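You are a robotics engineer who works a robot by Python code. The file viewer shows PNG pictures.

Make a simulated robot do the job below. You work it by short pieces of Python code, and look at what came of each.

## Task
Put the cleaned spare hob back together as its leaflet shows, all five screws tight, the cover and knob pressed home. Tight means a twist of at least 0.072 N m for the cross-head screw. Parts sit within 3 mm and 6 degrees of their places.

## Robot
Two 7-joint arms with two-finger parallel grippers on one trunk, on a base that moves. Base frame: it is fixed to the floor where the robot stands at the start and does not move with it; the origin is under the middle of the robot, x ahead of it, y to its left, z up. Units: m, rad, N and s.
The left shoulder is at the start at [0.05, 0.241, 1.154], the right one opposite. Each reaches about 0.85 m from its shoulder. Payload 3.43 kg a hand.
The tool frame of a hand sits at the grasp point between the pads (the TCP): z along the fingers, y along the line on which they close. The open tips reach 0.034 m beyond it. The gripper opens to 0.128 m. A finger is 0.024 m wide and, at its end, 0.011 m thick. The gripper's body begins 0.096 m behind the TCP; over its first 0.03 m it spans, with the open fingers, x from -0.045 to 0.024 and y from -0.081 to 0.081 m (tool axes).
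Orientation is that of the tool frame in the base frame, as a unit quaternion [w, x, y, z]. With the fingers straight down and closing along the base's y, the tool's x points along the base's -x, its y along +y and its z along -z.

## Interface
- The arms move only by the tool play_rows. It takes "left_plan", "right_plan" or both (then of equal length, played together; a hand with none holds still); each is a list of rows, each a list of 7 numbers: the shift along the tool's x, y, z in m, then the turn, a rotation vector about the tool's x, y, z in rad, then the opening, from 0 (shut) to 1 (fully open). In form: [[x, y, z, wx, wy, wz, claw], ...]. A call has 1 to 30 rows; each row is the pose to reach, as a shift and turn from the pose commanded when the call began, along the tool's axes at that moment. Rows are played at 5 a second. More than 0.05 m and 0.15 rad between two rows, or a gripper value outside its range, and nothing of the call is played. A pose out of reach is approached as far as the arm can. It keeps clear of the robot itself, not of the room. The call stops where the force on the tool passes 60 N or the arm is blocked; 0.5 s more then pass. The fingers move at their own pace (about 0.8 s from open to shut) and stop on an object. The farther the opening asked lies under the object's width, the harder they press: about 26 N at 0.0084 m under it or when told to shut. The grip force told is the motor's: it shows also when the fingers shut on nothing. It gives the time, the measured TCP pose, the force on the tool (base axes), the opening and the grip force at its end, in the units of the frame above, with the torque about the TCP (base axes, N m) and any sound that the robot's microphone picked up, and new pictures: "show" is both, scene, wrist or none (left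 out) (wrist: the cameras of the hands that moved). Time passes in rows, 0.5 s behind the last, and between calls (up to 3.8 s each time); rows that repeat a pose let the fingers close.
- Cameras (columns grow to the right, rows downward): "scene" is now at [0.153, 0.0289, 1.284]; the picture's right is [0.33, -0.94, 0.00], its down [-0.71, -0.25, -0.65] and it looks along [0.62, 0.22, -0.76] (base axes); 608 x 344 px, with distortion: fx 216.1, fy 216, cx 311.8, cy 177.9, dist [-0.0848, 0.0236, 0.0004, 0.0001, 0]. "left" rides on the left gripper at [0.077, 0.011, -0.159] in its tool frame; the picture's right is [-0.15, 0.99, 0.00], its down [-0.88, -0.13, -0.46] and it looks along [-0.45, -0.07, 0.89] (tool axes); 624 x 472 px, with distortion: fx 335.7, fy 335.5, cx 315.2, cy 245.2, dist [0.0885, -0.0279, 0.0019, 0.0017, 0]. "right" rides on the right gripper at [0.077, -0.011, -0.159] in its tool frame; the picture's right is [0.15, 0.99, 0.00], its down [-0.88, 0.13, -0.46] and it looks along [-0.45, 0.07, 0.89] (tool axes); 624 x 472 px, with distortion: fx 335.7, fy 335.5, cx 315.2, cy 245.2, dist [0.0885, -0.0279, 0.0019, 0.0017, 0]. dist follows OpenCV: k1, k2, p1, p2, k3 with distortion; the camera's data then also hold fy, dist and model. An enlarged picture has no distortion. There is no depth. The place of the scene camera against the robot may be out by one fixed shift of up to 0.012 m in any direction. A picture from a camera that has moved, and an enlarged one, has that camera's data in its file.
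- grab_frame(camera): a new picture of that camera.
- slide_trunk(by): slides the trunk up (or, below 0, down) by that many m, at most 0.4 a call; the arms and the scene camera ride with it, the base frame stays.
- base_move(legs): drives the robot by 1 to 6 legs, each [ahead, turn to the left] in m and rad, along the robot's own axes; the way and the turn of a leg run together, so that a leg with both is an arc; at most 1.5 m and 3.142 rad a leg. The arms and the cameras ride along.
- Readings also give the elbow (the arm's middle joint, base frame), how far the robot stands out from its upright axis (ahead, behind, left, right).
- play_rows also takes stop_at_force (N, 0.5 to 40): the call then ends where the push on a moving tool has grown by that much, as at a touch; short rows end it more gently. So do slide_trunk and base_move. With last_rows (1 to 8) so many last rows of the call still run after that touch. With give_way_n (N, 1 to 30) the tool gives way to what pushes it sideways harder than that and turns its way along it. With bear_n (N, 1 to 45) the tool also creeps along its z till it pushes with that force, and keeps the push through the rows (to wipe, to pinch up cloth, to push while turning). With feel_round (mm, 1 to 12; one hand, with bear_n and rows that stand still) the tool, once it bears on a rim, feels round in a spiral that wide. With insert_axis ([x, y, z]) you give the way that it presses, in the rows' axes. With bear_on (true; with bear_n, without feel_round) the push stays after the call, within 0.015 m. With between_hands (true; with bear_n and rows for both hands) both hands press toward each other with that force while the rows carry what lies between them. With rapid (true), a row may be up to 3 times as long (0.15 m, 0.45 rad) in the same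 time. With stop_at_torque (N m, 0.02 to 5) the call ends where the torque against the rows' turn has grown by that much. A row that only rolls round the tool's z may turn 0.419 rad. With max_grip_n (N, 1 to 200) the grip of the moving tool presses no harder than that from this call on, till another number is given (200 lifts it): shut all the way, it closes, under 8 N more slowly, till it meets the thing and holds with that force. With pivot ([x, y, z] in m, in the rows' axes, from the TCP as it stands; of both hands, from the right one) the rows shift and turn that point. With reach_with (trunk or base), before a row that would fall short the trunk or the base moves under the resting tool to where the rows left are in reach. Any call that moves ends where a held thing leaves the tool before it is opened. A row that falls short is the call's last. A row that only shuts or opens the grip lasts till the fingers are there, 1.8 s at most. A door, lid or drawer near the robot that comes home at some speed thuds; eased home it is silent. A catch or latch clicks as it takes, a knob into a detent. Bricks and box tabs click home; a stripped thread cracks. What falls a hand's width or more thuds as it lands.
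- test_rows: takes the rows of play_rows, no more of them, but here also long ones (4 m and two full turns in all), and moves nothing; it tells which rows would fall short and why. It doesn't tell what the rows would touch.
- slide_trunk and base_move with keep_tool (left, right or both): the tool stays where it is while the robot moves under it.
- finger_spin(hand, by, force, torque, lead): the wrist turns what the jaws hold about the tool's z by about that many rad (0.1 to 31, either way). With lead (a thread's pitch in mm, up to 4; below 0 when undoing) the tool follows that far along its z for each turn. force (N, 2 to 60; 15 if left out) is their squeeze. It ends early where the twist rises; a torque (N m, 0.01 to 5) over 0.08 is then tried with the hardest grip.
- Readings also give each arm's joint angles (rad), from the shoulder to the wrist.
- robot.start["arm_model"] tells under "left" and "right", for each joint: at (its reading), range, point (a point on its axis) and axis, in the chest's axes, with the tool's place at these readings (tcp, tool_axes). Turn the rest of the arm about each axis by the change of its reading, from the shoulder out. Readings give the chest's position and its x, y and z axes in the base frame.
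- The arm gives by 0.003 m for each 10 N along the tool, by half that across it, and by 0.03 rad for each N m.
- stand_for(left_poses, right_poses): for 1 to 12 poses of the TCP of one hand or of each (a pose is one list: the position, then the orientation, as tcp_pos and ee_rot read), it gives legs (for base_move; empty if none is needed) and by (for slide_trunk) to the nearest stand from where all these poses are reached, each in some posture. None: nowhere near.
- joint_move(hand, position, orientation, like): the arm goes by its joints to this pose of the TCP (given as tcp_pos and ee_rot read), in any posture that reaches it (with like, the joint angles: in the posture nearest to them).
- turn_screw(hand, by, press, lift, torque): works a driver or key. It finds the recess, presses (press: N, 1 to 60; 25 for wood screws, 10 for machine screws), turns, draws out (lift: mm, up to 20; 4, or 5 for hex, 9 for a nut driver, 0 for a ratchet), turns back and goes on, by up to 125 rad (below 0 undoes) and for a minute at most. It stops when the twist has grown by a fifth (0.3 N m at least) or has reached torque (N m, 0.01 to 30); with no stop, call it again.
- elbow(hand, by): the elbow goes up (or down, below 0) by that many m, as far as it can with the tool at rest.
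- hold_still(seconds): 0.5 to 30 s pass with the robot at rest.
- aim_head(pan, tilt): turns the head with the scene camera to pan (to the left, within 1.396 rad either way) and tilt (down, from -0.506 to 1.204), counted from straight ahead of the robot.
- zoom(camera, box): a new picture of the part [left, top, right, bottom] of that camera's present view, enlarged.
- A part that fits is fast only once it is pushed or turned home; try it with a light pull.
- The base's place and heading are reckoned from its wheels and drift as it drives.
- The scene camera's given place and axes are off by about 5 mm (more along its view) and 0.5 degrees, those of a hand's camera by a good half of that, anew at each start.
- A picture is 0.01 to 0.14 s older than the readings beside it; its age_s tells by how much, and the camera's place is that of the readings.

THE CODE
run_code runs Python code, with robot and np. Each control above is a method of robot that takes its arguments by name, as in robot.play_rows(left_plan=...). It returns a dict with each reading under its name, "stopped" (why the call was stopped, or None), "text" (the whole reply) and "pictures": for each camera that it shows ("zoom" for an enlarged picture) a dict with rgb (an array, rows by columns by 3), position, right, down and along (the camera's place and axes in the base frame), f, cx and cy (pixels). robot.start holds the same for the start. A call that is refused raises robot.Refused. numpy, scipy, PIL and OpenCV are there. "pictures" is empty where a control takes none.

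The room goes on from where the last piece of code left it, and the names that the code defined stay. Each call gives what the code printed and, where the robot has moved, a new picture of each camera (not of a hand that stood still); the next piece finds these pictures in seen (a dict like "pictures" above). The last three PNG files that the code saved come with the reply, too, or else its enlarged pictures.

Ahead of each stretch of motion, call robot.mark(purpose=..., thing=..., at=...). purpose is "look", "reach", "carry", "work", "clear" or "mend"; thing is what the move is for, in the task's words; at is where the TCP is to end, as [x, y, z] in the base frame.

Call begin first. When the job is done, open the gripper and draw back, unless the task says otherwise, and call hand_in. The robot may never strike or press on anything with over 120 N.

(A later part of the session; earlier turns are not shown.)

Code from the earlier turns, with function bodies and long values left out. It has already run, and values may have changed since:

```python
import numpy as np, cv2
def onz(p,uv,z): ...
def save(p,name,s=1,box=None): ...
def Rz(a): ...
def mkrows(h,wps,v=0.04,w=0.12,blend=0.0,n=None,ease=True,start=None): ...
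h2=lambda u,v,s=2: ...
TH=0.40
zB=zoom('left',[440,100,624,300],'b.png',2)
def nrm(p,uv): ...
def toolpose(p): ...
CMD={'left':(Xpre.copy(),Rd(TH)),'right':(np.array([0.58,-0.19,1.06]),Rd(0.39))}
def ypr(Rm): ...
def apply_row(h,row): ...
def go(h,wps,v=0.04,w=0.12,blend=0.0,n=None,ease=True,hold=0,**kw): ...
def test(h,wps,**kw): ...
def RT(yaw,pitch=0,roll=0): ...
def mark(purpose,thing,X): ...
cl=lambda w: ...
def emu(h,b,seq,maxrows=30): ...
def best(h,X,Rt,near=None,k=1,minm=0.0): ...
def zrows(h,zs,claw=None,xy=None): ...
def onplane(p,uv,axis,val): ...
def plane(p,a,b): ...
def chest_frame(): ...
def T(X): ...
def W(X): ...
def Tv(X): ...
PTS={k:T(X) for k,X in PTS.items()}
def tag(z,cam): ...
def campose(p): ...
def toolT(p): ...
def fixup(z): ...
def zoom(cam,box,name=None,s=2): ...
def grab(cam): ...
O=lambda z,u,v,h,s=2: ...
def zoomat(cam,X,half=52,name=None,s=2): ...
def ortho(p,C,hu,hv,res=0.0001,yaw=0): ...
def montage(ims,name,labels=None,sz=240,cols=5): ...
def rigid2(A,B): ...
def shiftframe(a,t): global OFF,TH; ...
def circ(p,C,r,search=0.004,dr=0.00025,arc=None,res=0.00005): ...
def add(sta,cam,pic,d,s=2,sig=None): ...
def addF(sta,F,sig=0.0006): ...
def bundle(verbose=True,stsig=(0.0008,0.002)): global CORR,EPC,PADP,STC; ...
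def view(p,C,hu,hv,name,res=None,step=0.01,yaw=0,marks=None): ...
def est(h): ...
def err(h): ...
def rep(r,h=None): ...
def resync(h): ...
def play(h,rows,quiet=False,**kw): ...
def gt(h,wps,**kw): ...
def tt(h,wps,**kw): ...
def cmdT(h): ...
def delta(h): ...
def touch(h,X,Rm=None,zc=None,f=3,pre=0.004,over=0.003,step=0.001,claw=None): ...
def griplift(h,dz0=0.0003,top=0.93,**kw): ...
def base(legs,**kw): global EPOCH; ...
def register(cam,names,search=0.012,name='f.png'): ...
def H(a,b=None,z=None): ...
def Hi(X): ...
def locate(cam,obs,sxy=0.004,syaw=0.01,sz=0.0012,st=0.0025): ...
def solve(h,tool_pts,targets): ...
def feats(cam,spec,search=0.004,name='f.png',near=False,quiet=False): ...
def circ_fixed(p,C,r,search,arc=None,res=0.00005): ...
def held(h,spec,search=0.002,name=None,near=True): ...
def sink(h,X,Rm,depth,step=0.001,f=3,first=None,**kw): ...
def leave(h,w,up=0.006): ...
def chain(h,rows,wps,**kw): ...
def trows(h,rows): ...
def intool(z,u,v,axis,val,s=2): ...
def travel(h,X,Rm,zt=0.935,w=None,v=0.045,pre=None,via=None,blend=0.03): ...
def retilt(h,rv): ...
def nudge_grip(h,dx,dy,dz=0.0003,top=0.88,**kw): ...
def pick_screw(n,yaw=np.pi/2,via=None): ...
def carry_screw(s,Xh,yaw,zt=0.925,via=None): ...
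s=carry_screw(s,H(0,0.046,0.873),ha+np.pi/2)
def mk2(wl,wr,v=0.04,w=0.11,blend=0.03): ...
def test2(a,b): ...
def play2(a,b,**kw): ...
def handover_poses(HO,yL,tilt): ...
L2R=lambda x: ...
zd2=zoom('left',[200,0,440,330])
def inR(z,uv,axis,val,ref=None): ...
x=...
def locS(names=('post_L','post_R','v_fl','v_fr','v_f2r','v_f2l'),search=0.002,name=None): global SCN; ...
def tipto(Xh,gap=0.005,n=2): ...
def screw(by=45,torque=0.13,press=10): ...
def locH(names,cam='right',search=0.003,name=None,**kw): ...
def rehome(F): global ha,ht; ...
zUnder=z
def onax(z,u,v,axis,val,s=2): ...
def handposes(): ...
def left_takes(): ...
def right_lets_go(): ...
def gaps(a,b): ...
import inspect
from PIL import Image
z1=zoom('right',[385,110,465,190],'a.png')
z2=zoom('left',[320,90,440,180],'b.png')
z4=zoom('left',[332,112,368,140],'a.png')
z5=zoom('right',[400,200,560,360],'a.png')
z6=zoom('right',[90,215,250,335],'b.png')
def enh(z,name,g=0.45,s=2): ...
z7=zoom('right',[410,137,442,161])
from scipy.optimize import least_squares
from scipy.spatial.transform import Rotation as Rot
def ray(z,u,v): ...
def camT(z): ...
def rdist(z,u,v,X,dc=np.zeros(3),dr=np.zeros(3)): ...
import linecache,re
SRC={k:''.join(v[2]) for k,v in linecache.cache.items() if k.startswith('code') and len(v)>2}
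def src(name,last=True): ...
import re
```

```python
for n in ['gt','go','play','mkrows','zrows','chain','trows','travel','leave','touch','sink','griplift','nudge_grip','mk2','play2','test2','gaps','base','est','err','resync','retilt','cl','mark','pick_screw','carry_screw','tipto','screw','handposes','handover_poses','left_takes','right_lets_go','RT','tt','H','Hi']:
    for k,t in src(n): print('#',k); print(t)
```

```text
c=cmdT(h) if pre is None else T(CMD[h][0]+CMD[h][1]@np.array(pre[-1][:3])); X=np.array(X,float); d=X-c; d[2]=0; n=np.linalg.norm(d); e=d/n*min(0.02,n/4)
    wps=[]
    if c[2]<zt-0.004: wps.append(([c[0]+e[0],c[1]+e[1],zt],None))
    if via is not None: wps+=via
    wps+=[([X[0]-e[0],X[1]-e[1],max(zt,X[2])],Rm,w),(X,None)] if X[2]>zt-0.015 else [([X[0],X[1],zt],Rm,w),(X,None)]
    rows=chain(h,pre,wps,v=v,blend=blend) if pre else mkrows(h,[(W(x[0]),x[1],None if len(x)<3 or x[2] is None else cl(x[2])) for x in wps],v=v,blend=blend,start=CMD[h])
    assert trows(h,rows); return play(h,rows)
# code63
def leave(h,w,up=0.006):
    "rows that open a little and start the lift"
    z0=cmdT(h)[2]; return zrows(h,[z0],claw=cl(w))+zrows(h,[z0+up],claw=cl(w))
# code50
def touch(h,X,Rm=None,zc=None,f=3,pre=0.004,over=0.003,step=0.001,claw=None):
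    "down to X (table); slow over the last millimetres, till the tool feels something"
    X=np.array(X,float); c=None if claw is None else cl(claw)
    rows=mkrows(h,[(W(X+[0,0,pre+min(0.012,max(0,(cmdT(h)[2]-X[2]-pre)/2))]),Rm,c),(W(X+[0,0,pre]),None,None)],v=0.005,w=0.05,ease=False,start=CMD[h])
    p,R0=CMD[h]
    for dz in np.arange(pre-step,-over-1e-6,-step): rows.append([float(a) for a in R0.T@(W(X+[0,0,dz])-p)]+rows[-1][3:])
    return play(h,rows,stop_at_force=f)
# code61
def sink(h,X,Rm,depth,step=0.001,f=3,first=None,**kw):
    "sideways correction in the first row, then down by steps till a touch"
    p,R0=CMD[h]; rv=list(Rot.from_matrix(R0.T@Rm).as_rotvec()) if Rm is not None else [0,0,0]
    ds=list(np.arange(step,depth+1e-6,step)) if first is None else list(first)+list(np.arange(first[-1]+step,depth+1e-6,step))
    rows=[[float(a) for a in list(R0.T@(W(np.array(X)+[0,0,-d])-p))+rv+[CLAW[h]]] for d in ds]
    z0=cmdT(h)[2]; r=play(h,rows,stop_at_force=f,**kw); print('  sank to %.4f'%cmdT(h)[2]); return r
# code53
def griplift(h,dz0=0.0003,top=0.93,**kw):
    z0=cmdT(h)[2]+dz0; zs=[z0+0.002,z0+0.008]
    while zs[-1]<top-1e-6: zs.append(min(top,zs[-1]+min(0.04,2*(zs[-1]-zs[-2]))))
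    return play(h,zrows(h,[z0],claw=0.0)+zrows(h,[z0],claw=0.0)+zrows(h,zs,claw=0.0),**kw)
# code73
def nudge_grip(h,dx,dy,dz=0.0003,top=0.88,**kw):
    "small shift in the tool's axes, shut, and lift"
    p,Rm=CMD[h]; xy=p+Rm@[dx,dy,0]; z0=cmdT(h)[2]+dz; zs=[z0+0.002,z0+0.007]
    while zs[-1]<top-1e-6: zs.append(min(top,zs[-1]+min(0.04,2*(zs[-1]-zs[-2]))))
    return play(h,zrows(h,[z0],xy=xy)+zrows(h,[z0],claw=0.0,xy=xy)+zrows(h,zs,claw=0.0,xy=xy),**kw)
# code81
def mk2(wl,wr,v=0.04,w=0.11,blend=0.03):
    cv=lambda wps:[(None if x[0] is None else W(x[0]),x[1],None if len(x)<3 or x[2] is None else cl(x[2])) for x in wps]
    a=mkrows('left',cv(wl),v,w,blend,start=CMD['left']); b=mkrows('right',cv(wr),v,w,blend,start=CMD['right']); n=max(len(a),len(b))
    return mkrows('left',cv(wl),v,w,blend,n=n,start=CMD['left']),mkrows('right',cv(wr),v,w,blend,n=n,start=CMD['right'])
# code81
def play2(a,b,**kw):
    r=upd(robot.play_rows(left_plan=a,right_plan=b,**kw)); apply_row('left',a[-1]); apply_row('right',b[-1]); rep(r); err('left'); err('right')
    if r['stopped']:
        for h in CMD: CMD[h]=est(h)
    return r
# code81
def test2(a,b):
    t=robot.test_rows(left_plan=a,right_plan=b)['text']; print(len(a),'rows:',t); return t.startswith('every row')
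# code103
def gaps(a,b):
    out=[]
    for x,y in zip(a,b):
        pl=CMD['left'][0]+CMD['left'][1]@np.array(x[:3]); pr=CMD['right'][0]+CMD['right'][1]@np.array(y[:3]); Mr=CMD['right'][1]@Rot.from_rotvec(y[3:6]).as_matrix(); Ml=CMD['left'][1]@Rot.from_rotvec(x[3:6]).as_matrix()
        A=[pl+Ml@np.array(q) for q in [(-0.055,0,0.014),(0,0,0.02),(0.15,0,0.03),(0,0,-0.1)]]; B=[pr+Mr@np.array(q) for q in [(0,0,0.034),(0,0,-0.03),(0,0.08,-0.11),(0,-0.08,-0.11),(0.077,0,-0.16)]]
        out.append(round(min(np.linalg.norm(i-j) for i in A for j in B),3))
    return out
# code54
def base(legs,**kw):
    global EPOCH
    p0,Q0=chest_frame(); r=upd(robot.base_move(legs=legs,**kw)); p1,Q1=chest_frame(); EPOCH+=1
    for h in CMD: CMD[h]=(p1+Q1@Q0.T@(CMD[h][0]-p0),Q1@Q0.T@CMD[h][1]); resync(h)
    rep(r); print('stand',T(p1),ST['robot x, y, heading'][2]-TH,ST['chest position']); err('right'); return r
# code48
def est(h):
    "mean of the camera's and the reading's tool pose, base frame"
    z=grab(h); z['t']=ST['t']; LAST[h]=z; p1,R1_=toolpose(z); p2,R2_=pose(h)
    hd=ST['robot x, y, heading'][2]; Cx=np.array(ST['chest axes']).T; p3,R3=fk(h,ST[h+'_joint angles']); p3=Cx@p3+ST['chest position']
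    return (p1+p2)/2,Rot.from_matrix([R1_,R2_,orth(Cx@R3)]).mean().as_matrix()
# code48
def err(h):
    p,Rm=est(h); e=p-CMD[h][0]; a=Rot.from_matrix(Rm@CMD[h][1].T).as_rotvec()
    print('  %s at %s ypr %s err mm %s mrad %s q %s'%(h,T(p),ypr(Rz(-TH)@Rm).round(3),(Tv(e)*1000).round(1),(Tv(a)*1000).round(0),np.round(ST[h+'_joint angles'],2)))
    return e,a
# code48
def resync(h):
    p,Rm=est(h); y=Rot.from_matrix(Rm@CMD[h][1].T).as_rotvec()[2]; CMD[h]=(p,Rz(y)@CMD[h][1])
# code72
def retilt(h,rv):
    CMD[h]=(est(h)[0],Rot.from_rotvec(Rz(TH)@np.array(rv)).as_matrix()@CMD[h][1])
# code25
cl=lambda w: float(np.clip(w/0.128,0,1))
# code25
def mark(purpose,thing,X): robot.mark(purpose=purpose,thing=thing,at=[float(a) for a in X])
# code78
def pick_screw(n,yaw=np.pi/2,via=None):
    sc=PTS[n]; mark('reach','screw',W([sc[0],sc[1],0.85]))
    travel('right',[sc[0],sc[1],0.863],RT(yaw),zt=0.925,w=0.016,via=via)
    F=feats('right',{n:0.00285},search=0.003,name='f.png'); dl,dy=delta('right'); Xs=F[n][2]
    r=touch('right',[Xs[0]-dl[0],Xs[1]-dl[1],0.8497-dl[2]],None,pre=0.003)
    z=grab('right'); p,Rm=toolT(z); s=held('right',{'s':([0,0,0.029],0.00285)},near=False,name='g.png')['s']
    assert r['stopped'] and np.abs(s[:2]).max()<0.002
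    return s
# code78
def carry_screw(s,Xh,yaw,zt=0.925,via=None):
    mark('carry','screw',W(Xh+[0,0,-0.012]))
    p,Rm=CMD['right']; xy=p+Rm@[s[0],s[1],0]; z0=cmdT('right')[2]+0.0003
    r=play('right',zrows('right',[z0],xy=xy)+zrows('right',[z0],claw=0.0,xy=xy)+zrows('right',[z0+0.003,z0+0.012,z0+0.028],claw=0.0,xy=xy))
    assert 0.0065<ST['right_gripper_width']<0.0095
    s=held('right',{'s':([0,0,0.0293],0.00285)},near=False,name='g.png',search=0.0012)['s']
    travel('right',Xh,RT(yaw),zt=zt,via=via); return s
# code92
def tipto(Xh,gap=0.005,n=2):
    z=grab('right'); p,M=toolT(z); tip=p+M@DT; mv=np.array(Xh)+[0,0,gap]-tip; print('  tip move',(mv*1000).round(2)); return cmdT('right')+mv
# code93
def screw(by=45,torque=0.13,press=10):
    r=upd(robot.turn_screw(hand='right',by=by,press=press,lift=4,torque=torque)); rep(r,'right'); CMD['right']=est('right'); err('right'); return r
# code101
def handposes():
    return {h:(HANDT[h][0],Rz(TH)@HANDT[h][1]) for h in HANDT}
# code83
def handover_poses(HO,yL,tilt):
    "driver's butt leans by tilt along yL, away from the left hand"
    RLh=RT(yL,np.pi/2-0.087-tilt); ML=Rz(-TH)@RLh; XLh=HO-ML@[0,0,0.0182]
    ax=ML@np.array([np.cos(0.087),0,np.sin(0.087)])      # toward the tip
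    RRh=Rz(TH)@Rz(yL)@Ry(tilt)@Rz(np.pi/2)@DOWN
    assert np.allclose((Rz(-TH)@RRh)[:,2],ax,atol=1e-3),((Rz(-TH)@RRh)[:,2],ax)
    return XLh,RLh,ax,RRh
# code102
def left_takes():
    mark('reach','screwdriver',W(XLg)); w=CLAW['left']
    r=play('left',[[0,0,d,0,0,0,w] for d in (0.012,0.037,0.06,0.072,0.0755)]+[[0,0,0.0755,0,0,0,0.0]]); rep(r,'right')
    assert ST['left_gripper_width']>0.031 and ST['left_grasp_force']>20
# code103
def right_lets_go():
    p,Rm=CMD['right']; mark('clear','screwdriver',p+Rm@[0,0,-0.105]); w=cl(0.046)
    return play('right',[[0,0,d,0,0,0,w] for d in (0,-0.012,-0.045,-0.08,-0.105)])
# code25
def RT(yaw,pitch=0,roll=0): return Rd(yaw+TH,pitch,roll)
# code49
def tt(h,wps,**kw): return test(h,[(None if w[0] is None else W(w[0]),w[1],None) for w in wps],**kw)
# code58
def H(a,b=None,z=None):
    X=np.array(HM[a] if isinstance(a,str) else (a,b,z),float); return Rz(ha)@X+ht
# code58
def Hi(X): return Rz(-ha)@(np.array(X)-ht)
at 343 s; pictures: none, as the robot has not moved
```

```python
def ray(p,uv):
    P,Q=campose(p); d=Q@np.r_[nrm(p,uv),1.]; return P,d/np.linalg.norm(d)
print(O(z4,775,380,0.807))
def rdist(z,u,v,X,dc,dr):
    c,d=ray(z,h2(u,v,2)); d=Rot.from_rotvec(dr).apply(d); c=c+dc
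    return np.cross(X-c,d),c,d
def fcorner(p,k,side,r=None,top=1):
    cu,cv,th,Ro,c,ph,zc=p[:7]; a=th+k*2*np.pi/7
    d=np.array([np.cos(a),np.sin(a),0]); t=np.array([np.sin(a),-np.cos(a),0]) # clockwise
    w=np.cos(ph)*t+np.sin(ph)*np.array([0,0,1.]); n=-np.sin(ph)*t+np.cos(ph)*np.array([0,0,1.])
    return np.array([cu,cv,zc])+(Ro if r is None else r)*d+side*c*w+top*p[7]*n, d, w
def fres(x):
    corner=fcorner
    p=x[:8]; dcL=x[8:11]; drL=x[11:14]; dcR=x[14:17]; drR=x[17:20]; sh=np.array([x[20],x[21],0]); hole=x[22:25]; cf=x[25:28]
    r=[]
    L=lambda z,u,v,X,s=1e-4:r.extend(rdist(z,u,v,X,dcL,drL)[0]/s)
    R_=lambda z,u,v,X,s=1e-4:r.extend(rdist(z,u,v,X,dcR,drR)[0]/s)
    def line(z,u,v,X,dd,dc,dr,s=1e-4):
        _,c,d=rdist(z,u,v,X,dc,dr); n=np.cross(d,dd); r.append((X-c)@n/np.linalg.norm(n)/s)
    L(z4,778,379,corner(p,0,-1,top=-1)[0],2e-4); L(z4,857,556,corner(p,0,1)[0],2e-4); L(z4,871,548,corner(p,0,1,top=-1)[0],3e-4)
    X,d,w=corner(p,0,-1,top=-1); line(z4,567,509,X,d,dcL,drL,2e-4)
    X,d,w=corner(p,0,1); line(z4,820,577,X,d,dcL,drL,2e-4)
    L(z4,248,373,corner(p,1,-1,top=-1)[0],3e-4); X,d,w=corner(p,1,-1,top=-1); line(z4,322,440,X,w,dcL,drL,3e-4)
    L(z4,959,603,corner(p,-1,-1,top=-1)[0],4e-4)
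    R_(z7,660,549,corner(p,2,1)[0]); R_(z7,643,597,corner(p,2,1,top=-1)[0])
    X,d,w=corner(p,2,1); line(z7,282,519,X,d,dcR,drR); line(z7,612,182,X,w,dcR,drR)
    r1=np.array([0.4066,0.2857,0.8155])+sh; r2=np.array([0.4067,0.3208,0.8155])+sh; mb=PTS['mbHnear']+sh
    L(z2,236,50,r1,5e-4); L(z2,1222,33,mb,5e-4); R_(z5,445,608,r1,5e-4); R_(z5,359,831,r2,5e-4); R_(z6,1214,842,mb,7e-4)
    for (u,v,n) in [(483,250,'cA2'),(662,235,'cA1'),(680,180,'cA4'),(497,198,'cA3')]:
        L(z2,u,v,np.r_[PTS[n][:2],0.8215]+sh,1e-3)
    L(z2,84,500,hole,2e-4); R_(z1,632,468,hole,2e-4)
    L(z2,968,600,cf,2e-4)
    r.extend((cf-np.array([0.623,0.205,0.823]))/0.005)
    r.extend(dcL/0.002); r.extend(drL/0.005); r.extend(dcR/0.001); r.extend(drR/0.003)
    r.append((p[7]-0.0006)/0.0002)
    return np.array(r)
fx0=np.r_[0.479,0.175,1.35,0.033,0.007,0.5,0.809,0.0006,np.zeros(12),-0.002,-0.011,0.452,0.173,0.82,0.623,0.205,0.823]
fs=least_squares(fres,fx0,x_scale=1e-3,loss='soft_l1'); fx=fs.x
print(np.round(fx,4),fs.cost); print(np.round(fres(fx),1))
for k in [-1,0,1]:
    print(k,np.round(fcorner(fx,k,-1)[0],4),np.round(fcorner(fx,k,1)[0],4))
for n in ['gt','go','play','mkrows','zrows','chain','trows']:
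    for k,t in src(n): print('#',k); print(t)
Image.new('RGB',(8,8)).save('x.png')
```

```text
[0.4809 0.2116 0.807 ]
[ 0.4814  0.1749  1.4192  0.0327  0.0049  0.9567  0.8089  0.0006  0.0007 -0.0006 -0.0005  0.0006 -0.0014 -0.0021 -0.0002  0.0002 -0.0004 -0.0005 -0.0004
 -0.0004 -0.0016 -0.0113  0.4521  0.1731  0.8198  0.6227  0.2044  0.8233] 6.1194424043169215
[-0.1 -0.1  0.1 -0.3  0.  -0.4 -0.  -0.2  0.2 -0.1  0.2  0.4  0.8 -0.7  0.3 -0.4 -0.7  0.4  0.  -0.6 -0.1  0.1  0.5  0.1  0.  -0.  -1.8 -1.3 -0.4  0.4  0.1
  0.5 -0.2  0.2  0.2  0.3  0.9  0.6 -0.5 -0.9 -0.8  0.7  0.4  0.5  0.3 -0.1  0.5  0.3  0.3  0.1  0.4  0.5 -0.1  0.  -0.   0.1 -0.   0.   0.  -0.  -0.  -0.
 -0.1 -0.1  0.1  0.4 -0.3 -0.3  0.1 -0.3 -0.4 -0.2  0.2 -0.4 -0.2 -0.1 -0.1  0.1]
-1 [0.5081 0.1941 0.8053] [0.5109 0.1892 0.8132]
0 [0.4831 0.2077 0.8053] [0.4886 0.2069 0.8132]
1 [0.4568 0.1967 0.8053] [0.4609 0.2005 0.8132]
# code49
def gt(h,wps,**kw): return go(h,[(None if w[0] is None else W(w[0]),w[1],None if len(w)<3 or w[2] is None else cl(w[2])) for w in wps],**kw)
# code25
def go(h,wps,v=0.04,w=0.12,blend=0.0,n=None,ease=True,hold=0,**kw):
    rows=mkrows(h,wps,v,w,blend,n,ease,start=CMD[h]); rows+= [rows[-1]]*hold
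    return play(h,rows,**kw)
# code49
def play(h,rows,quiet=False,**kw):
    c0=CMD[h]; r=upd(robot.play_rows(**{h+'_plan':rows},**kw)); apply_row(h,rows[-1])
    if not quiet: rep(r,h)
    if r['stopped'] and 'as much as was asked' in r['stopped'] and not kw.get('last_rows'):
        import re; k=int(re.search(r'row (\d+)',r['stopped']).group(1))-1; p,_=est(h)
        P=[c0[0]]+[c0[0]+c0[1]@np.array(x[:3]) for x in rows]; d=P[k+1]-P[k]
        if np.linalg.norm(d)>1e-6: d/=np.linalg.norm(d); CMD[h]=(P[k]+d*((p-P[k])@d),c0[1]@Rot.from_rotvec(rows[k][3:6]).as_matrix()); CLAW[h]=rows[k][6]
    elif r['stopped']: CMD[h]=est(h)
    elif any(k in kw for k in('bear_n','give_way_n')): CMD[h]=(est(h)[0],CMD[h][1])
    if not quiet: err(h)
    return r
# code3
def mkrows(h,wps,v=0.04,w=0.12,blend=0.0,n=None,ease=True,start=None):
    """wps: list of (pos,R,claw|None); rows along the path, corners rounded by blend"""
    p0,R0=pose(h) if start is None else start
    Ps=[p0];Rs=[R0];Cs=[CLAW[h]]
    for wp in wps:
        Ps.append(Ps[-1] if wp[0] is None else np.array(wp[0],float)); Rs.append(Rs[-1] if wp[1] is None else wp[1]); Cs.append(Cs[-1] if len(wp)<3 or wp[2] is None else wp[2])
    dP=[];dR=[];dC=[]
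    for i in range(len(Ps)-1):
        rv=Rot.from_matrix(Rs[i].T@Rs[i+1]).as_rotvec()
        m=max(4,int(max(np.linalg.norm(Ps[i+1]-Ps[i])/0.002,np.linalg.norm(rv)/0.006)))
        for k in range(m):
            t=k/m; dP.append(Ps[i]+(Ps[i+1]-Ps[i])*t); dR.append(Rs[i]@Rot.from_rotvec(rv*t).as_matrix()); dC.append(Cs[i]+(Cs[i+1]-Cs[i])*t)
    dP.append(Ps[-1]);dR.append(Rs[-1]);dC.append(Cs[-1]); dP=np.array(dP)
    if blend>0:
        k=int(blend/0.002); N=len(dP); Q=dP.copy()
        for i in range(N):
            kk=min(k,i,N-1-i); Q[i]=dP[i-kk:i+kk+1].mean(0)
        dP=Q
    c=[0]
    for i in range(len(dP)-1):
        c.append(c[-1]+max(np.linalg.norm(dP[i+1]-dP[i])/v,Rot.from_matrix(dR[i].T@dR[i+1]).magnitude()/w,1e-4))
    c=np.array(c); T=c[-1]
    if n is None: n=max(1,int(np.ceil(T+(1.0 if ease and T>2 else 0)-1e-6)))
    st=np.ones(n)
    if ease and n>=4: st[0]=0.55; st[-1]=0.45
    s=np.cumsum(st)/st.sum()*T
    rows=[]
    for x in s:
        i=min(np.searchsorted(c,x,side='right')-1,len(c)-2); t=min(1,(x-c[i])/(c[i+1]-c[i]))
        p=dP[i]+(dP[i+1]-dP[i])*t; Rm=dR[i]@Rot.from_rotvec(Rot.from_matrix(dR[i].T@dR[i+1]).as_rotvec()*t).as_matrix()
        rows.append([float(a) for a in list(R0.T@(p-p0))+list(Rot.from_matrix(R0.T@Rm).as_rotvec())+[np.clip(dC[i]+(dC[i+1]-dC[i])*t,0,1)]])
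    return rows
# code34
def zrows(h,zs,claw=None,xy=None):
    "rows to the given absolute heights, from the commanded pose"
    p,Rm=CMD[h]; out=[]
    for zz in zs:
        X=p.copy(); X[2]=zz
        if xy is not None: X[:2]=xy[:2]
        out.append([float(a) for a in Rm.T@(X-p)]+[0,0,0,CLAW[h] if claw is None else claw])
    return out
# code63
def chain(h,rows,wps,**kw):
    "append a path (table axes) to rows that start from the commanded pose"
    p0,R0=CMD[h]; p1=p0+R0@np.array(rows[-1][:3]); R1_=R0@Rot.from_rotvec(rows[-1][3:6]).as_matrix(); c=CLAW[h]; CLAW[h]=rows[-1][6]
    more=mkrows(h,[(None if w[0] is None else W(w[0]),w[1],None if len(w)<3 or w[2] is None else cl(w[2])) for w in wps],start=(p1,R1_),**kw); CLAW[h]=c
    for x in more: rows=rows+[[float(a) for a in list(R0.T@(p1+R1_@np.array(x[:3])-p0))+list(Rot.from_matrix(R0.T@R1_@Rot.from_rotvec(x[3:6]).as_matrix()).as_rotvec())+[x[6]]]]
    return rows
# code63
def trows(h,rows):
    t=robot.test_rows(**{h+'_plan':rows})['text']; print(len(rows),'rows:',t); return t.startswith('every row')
at 343 s; pictures: x.png
```

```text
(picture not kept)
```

```python
za=zoom('left',[205,120,325,210],'a.png')
zb=zoom('left',[215,160,285,212],'b.png')
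import glob,os
print(sorted(glob.glob('*.png'),key=os.path.getmtime))
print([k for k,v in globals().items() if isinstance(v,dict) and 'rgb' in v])
```

```text
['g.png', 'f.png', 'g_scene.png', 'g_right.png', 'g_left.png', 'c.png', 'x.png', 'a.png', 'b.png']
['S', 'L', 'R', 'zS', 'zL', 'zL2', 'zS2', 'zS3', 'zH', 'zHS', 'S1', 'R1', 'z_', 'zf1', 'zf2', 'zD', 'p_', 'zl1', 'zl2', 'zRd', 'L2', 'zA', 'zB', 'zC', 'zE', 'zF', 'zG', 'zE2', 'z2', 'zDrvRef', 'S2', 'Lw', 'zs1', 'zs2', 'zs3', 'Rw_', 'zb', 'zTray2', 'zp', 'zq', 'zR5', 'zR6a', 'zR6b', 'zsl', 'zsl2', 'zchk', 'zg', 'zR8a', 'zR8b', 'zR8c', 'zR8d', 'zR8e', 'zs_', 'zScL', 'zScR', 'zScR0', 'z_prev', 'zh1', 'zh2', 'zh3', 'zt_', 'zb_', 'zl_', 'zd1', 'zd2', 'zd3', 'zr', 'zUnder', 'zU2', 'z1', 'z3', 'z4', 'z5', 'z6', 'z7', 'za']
at 343 s; pictures: a.png, b.png
```

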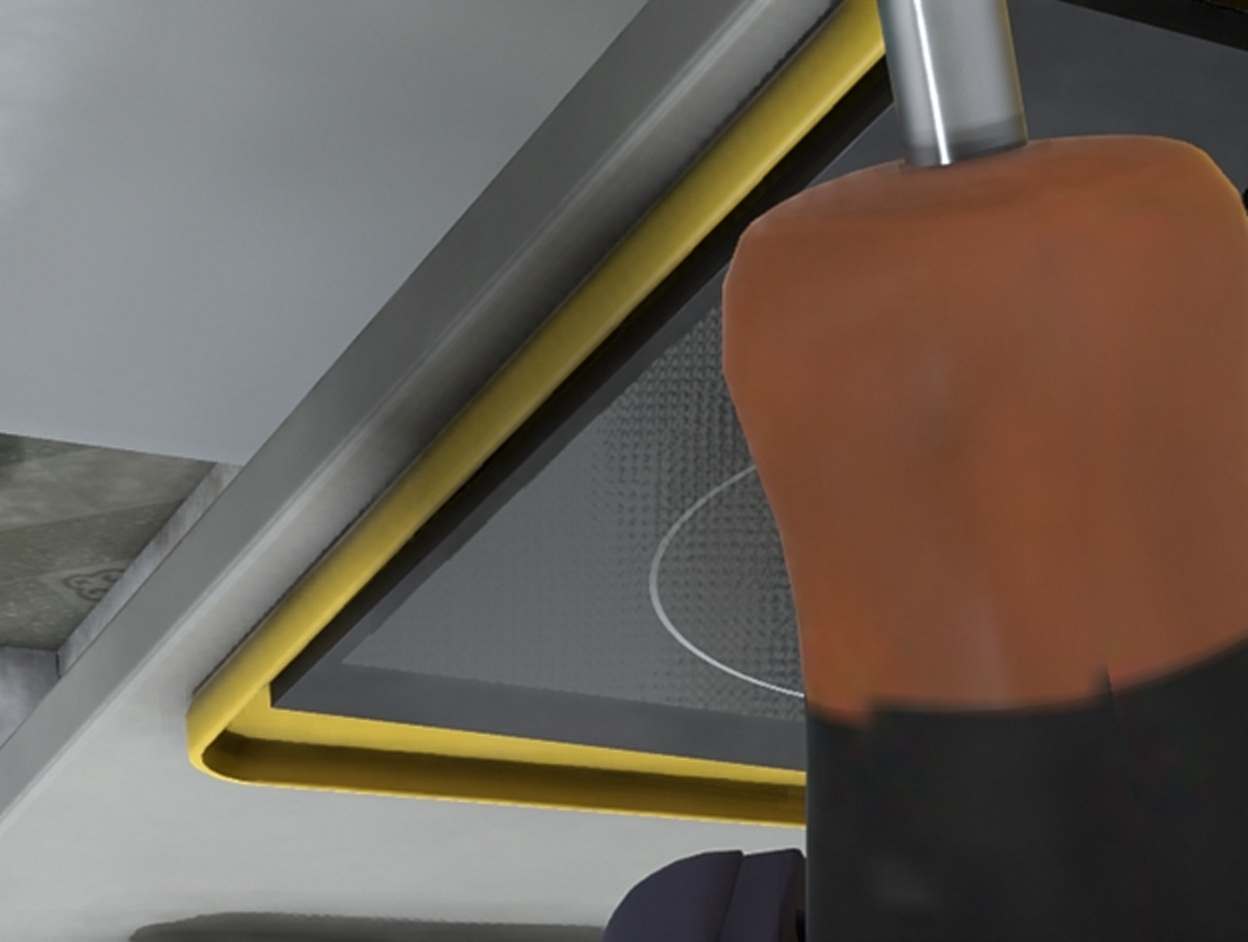

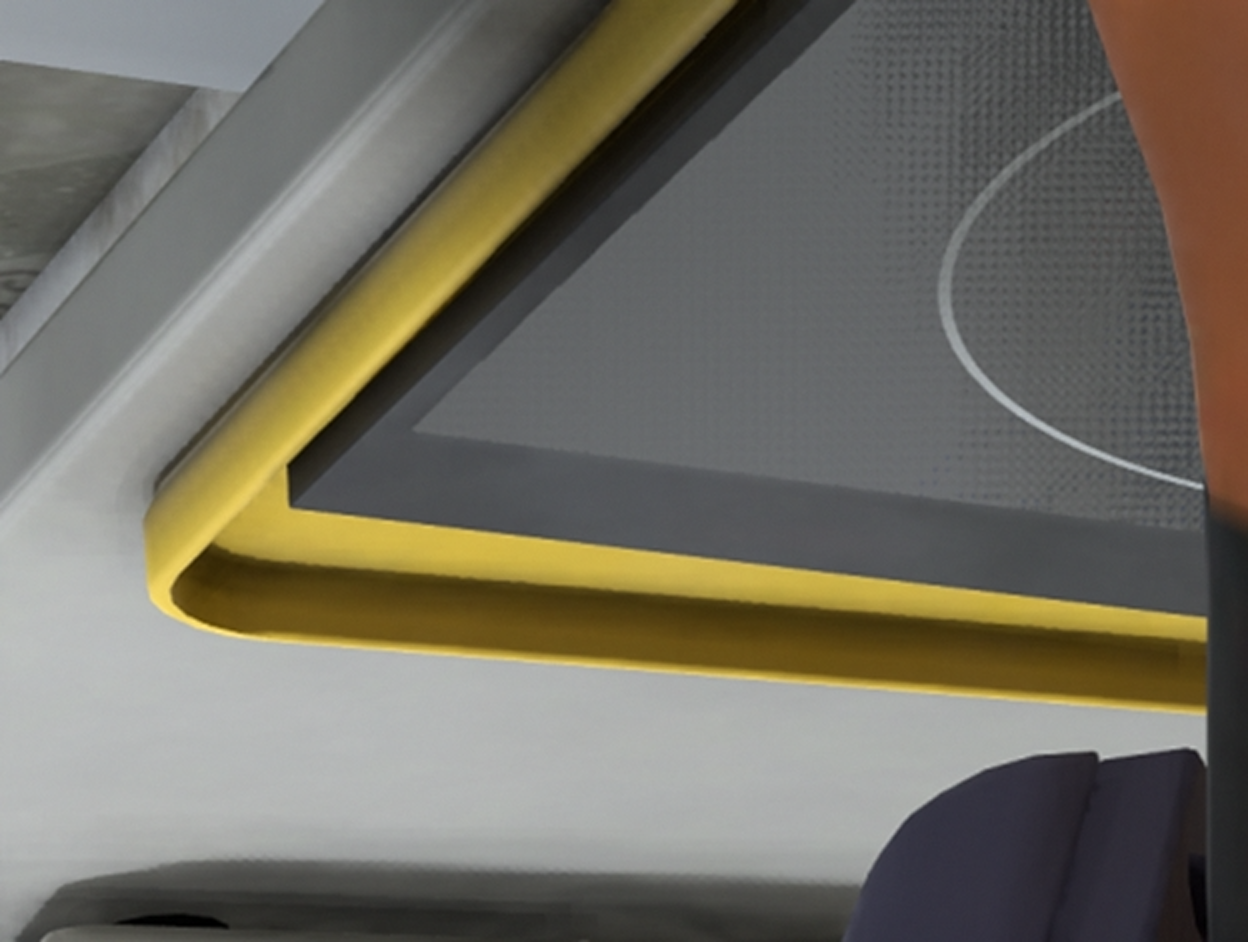

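```python
enh(zUnder,'a.png',g=0.6); 
ims=[globals()[n]['rgb'] for n in ['zU2','zr','zTray2','zd1','zd2','zd3','zA','zB','zC','zE','zF','zG']]
def sheet(names,name,w=416,h=314,cols=3):
    t=[]
    for n in names:
        im=cv2.resize(globals()[n]['rgb'],(w,h),interpolation=cv2.INTER_AREA).copy(); cv2.putText(im,n,(3,16),cv2.FONT_HERSHEY_SIMPLEX,0.6,(255,0,0),2); t.append(im)
    while len(t)%cols: t.append(np.zeros_like(t[0]))
    Image.fromarray(np.vstack([np.hstack(t[i:i+cols]) for i in range(0,len(t),cols)])).save(name)
sheet(['zU2','zr','zTray2','zd1','zd2','zd3','zA','zB','zC','zE','zF','zG'],'b.png')
```

```text
at 343 s; pictures: a.png, b.png
```

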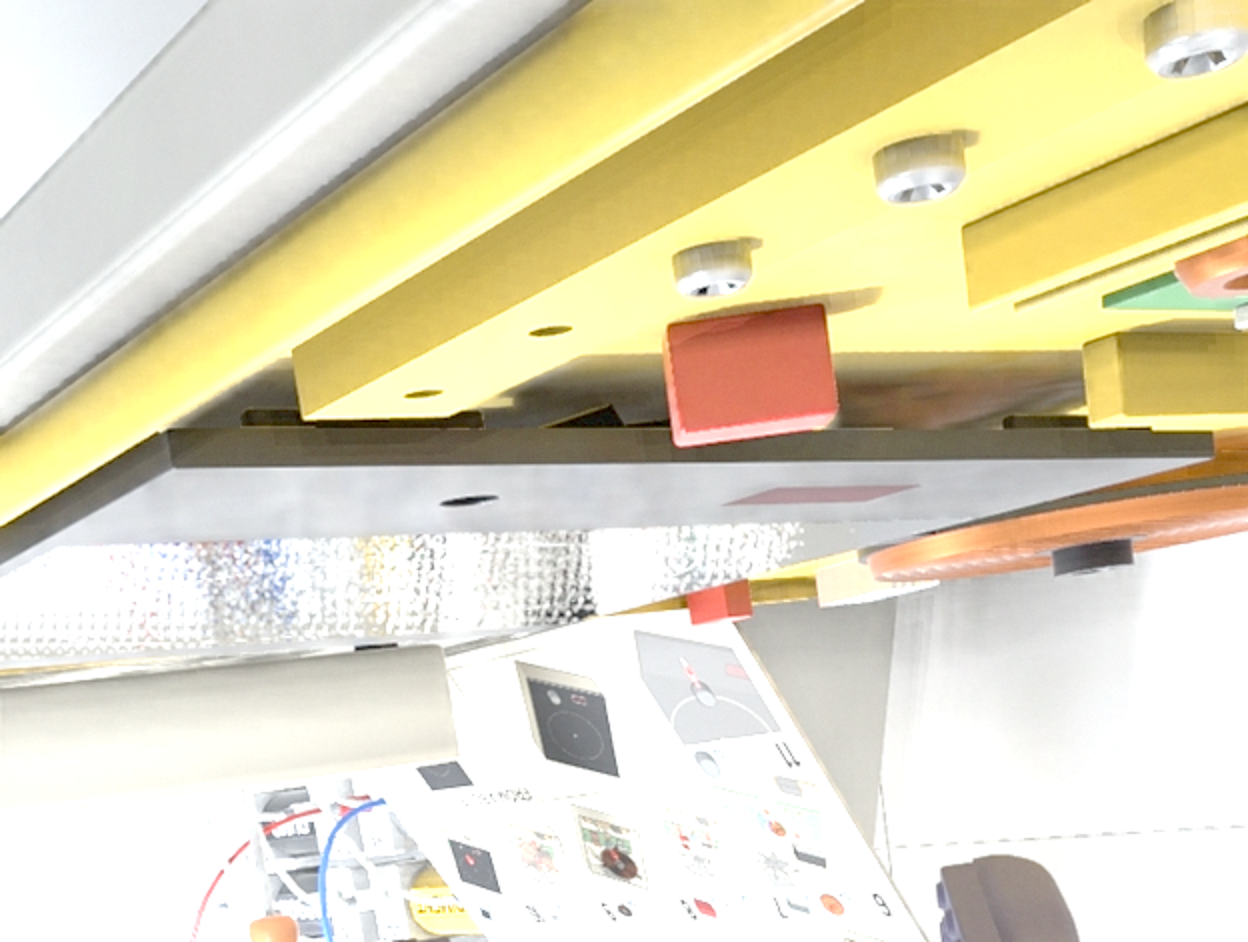

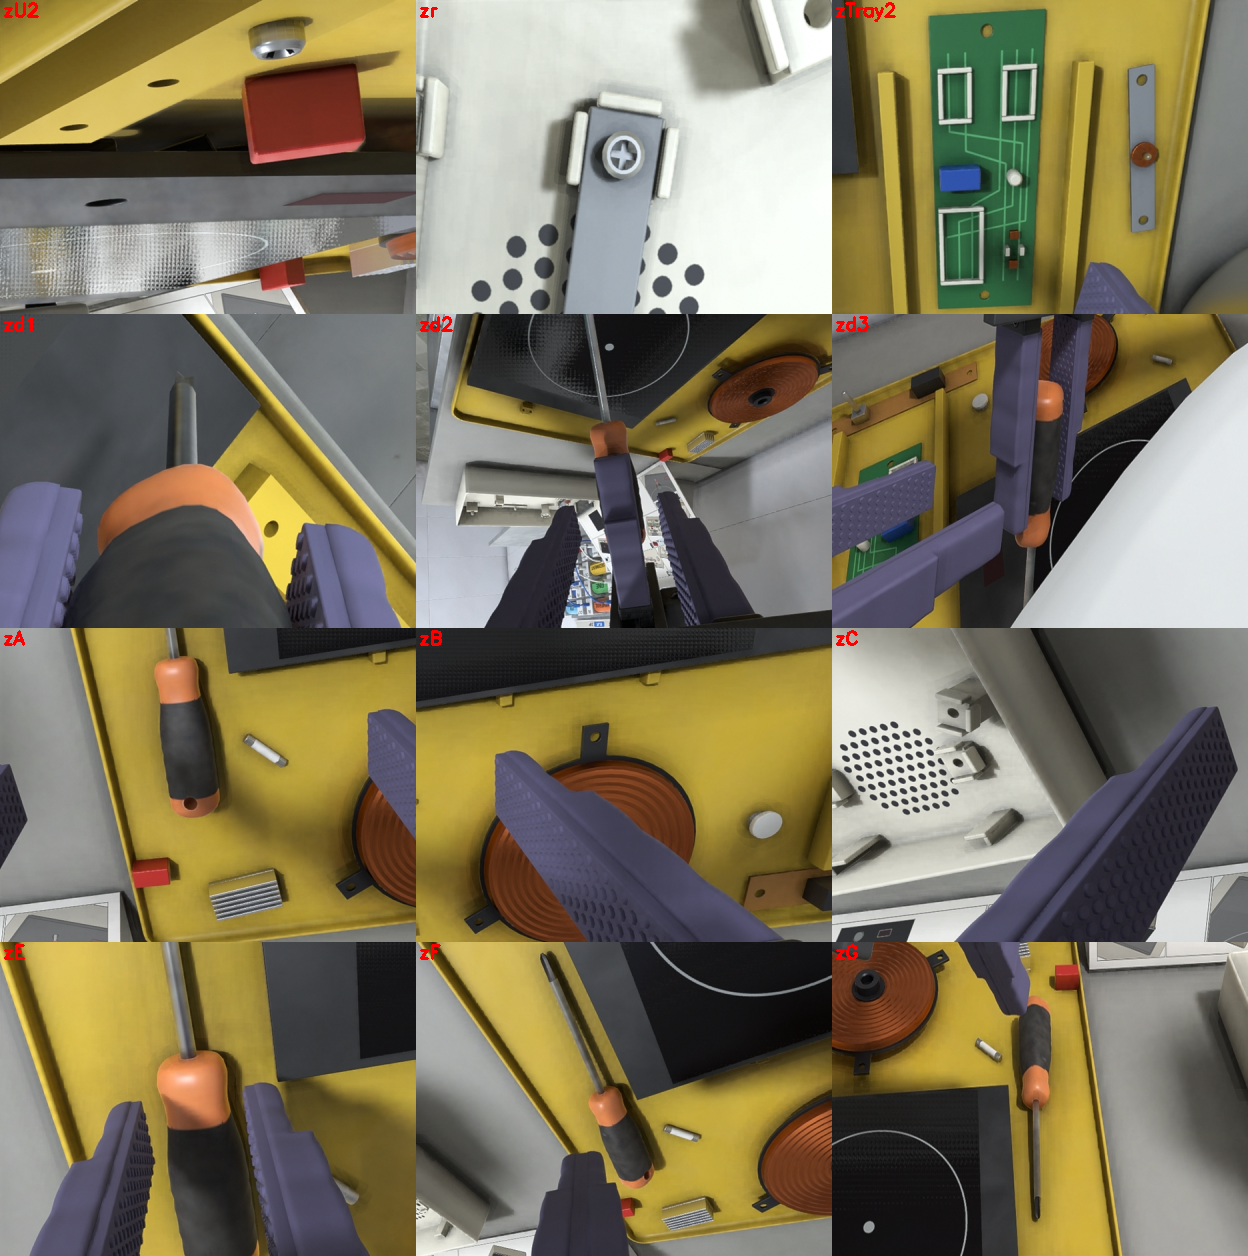

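```python
def crop(z,box,name,s=8,g=None):
    I=Image.fromarray(z['rgb']).crop(box); I=I.resize((I.width*s,I.height*s),Image.BICUBIC)
    if g: I=Image.fromarray((255*(np.asarray(I)/255.)**g).astype(np.uint8))
    I.save(name)
crop(zd2,(120,100,220,175),'a.png',10,0.8)
save(zB,'b.png',2)
print(zd2['P'],zB['P'])
```

```text
[0.3151 0.3224 1.0898] [ 0.5453 -0.0641  1.1605]
at 343 s; pictures: a.png, b.png
```

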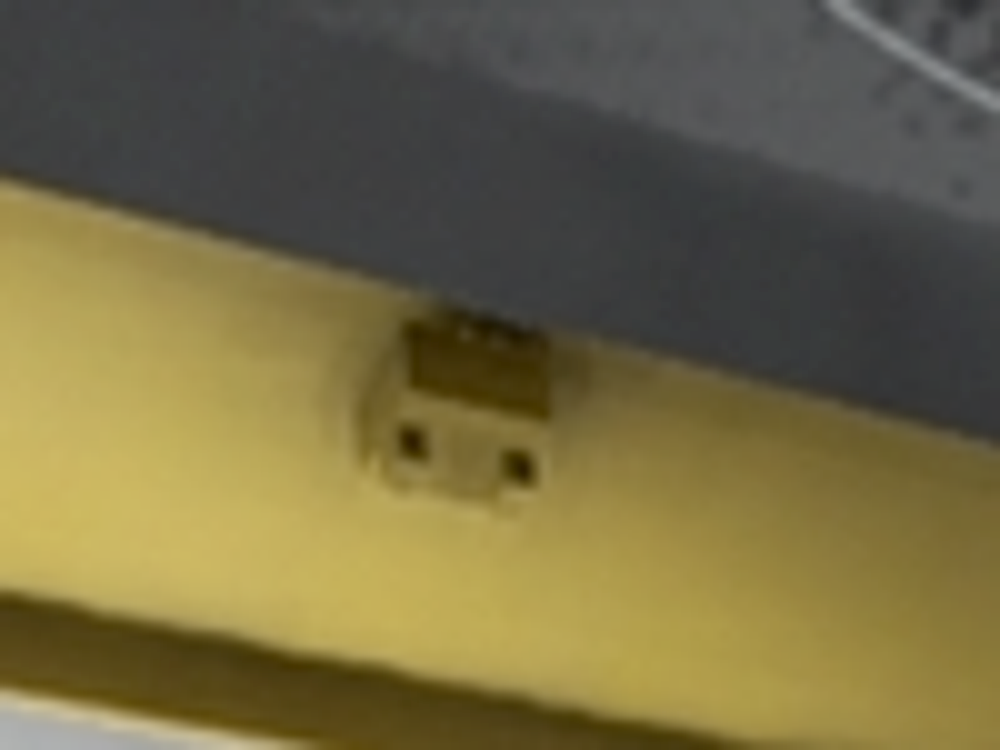

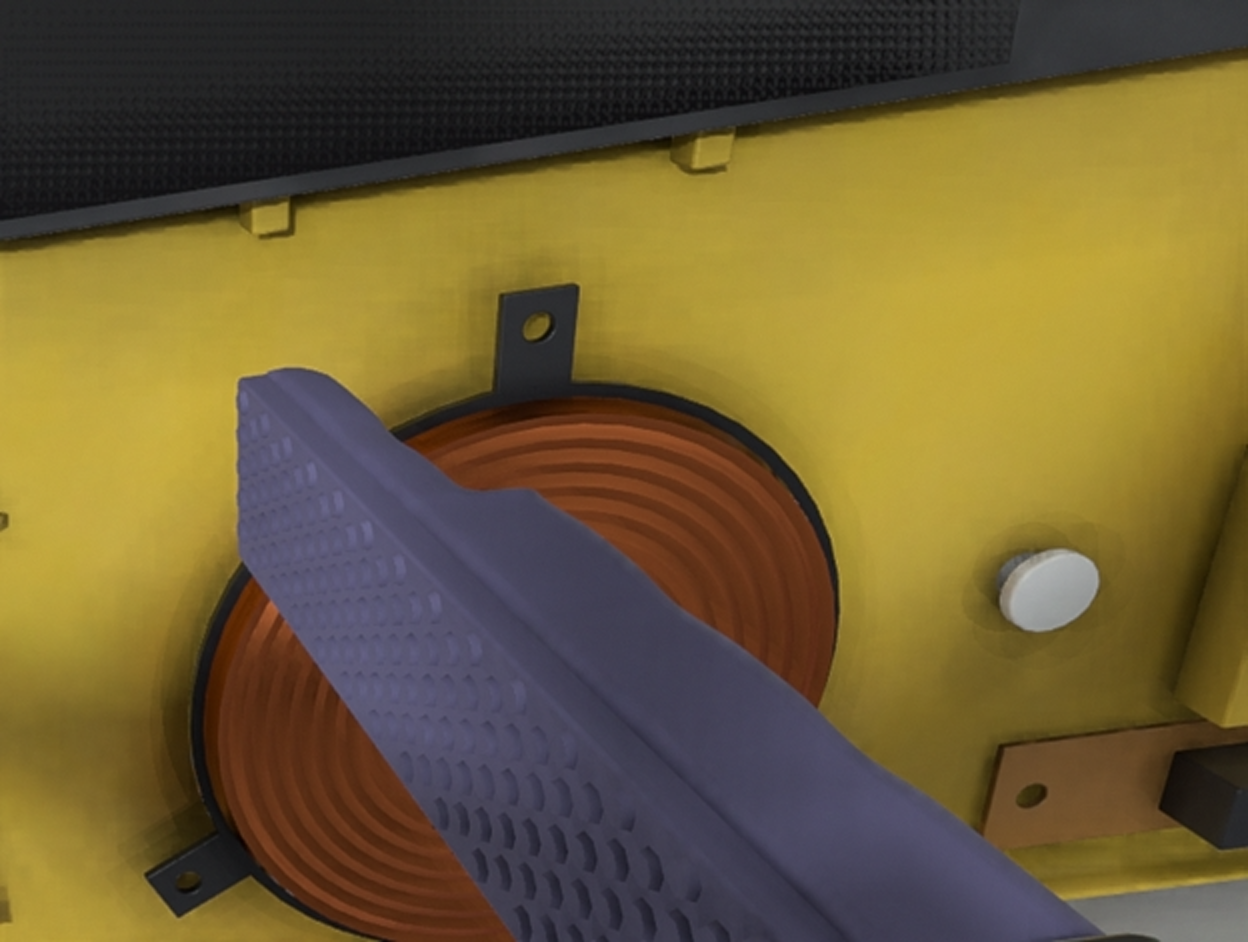

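```python
TRAYN=['capB_tbl','capB_tfl','capTop','dispHL','dispHR','fuseC','hub','mbHnear','mbHfar','tabF','tabL','tabR','sc1','sc2','sc3','sc4','cA1','cA2','cA3','cA4']
PTS['sc5']=np.array([0.407,0.4262,0.8205]); TRAYN.append('sc5')
TSH=np.array([-0.0016,-0.0113,0])
for n in TRAYN: PTS[n]=PTS[n]+TSH
def Rtab(rv,Rm): return Rz(TH)@Rot.from_rotvec(rv).as_matrix()@Rz(-TH)@Rm
tau=np.radians(10); Rfan=Rtab([-tau,0,0],RT(np.pi/2)); print((Rz(-TH)@Rfan).round(3))
X=np.array([0.486,0.2242,0.8435])
mark('reach','fan',W(X))
rows=mkrows('right',[(W([0.490,0.2262,0.852]),Rfan,cl(0.017)),(W(X),None,None)],v=0.008,w=0.06,start=CMD['right'])
assert trows('right',rows)
r=play('right',rows,stop_at_force=3)
z2=zoom('left',[332,108,392,153]); enh(z2,'a.png',g=0.7)
z3=zoom('right',[265,160,375,243]); enh(z3,'b.png',g=0.8)
```

```text
[[-0.    -1.     0.   ]
 [-0.985  0.    -0.174]
 [ 0.174 -0.    -0.985]]
6 rows: every row is in reach
right F [-0.3  0.7 -0.4] M [-0.02  0.03  0.06] w 0.0167 g 0.0
  t 345.1 | stopped in row 6 (right hand): the force on the tool changed by as much as was asked; the commanded pose now lies on the row's line, as far along as the tool got
  right at [0.4864 0.2252 0.8446] ypr [ 1.572 -0.173  0.001] err mm [-0.2  0.7 -0.1] mrad [2. 1. 1.] q [ 1.34  0.4  -1.49  1.66  1.4  -1.74  0.29]
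at 345 s; pictures: scene, right, a.png, b.png
```

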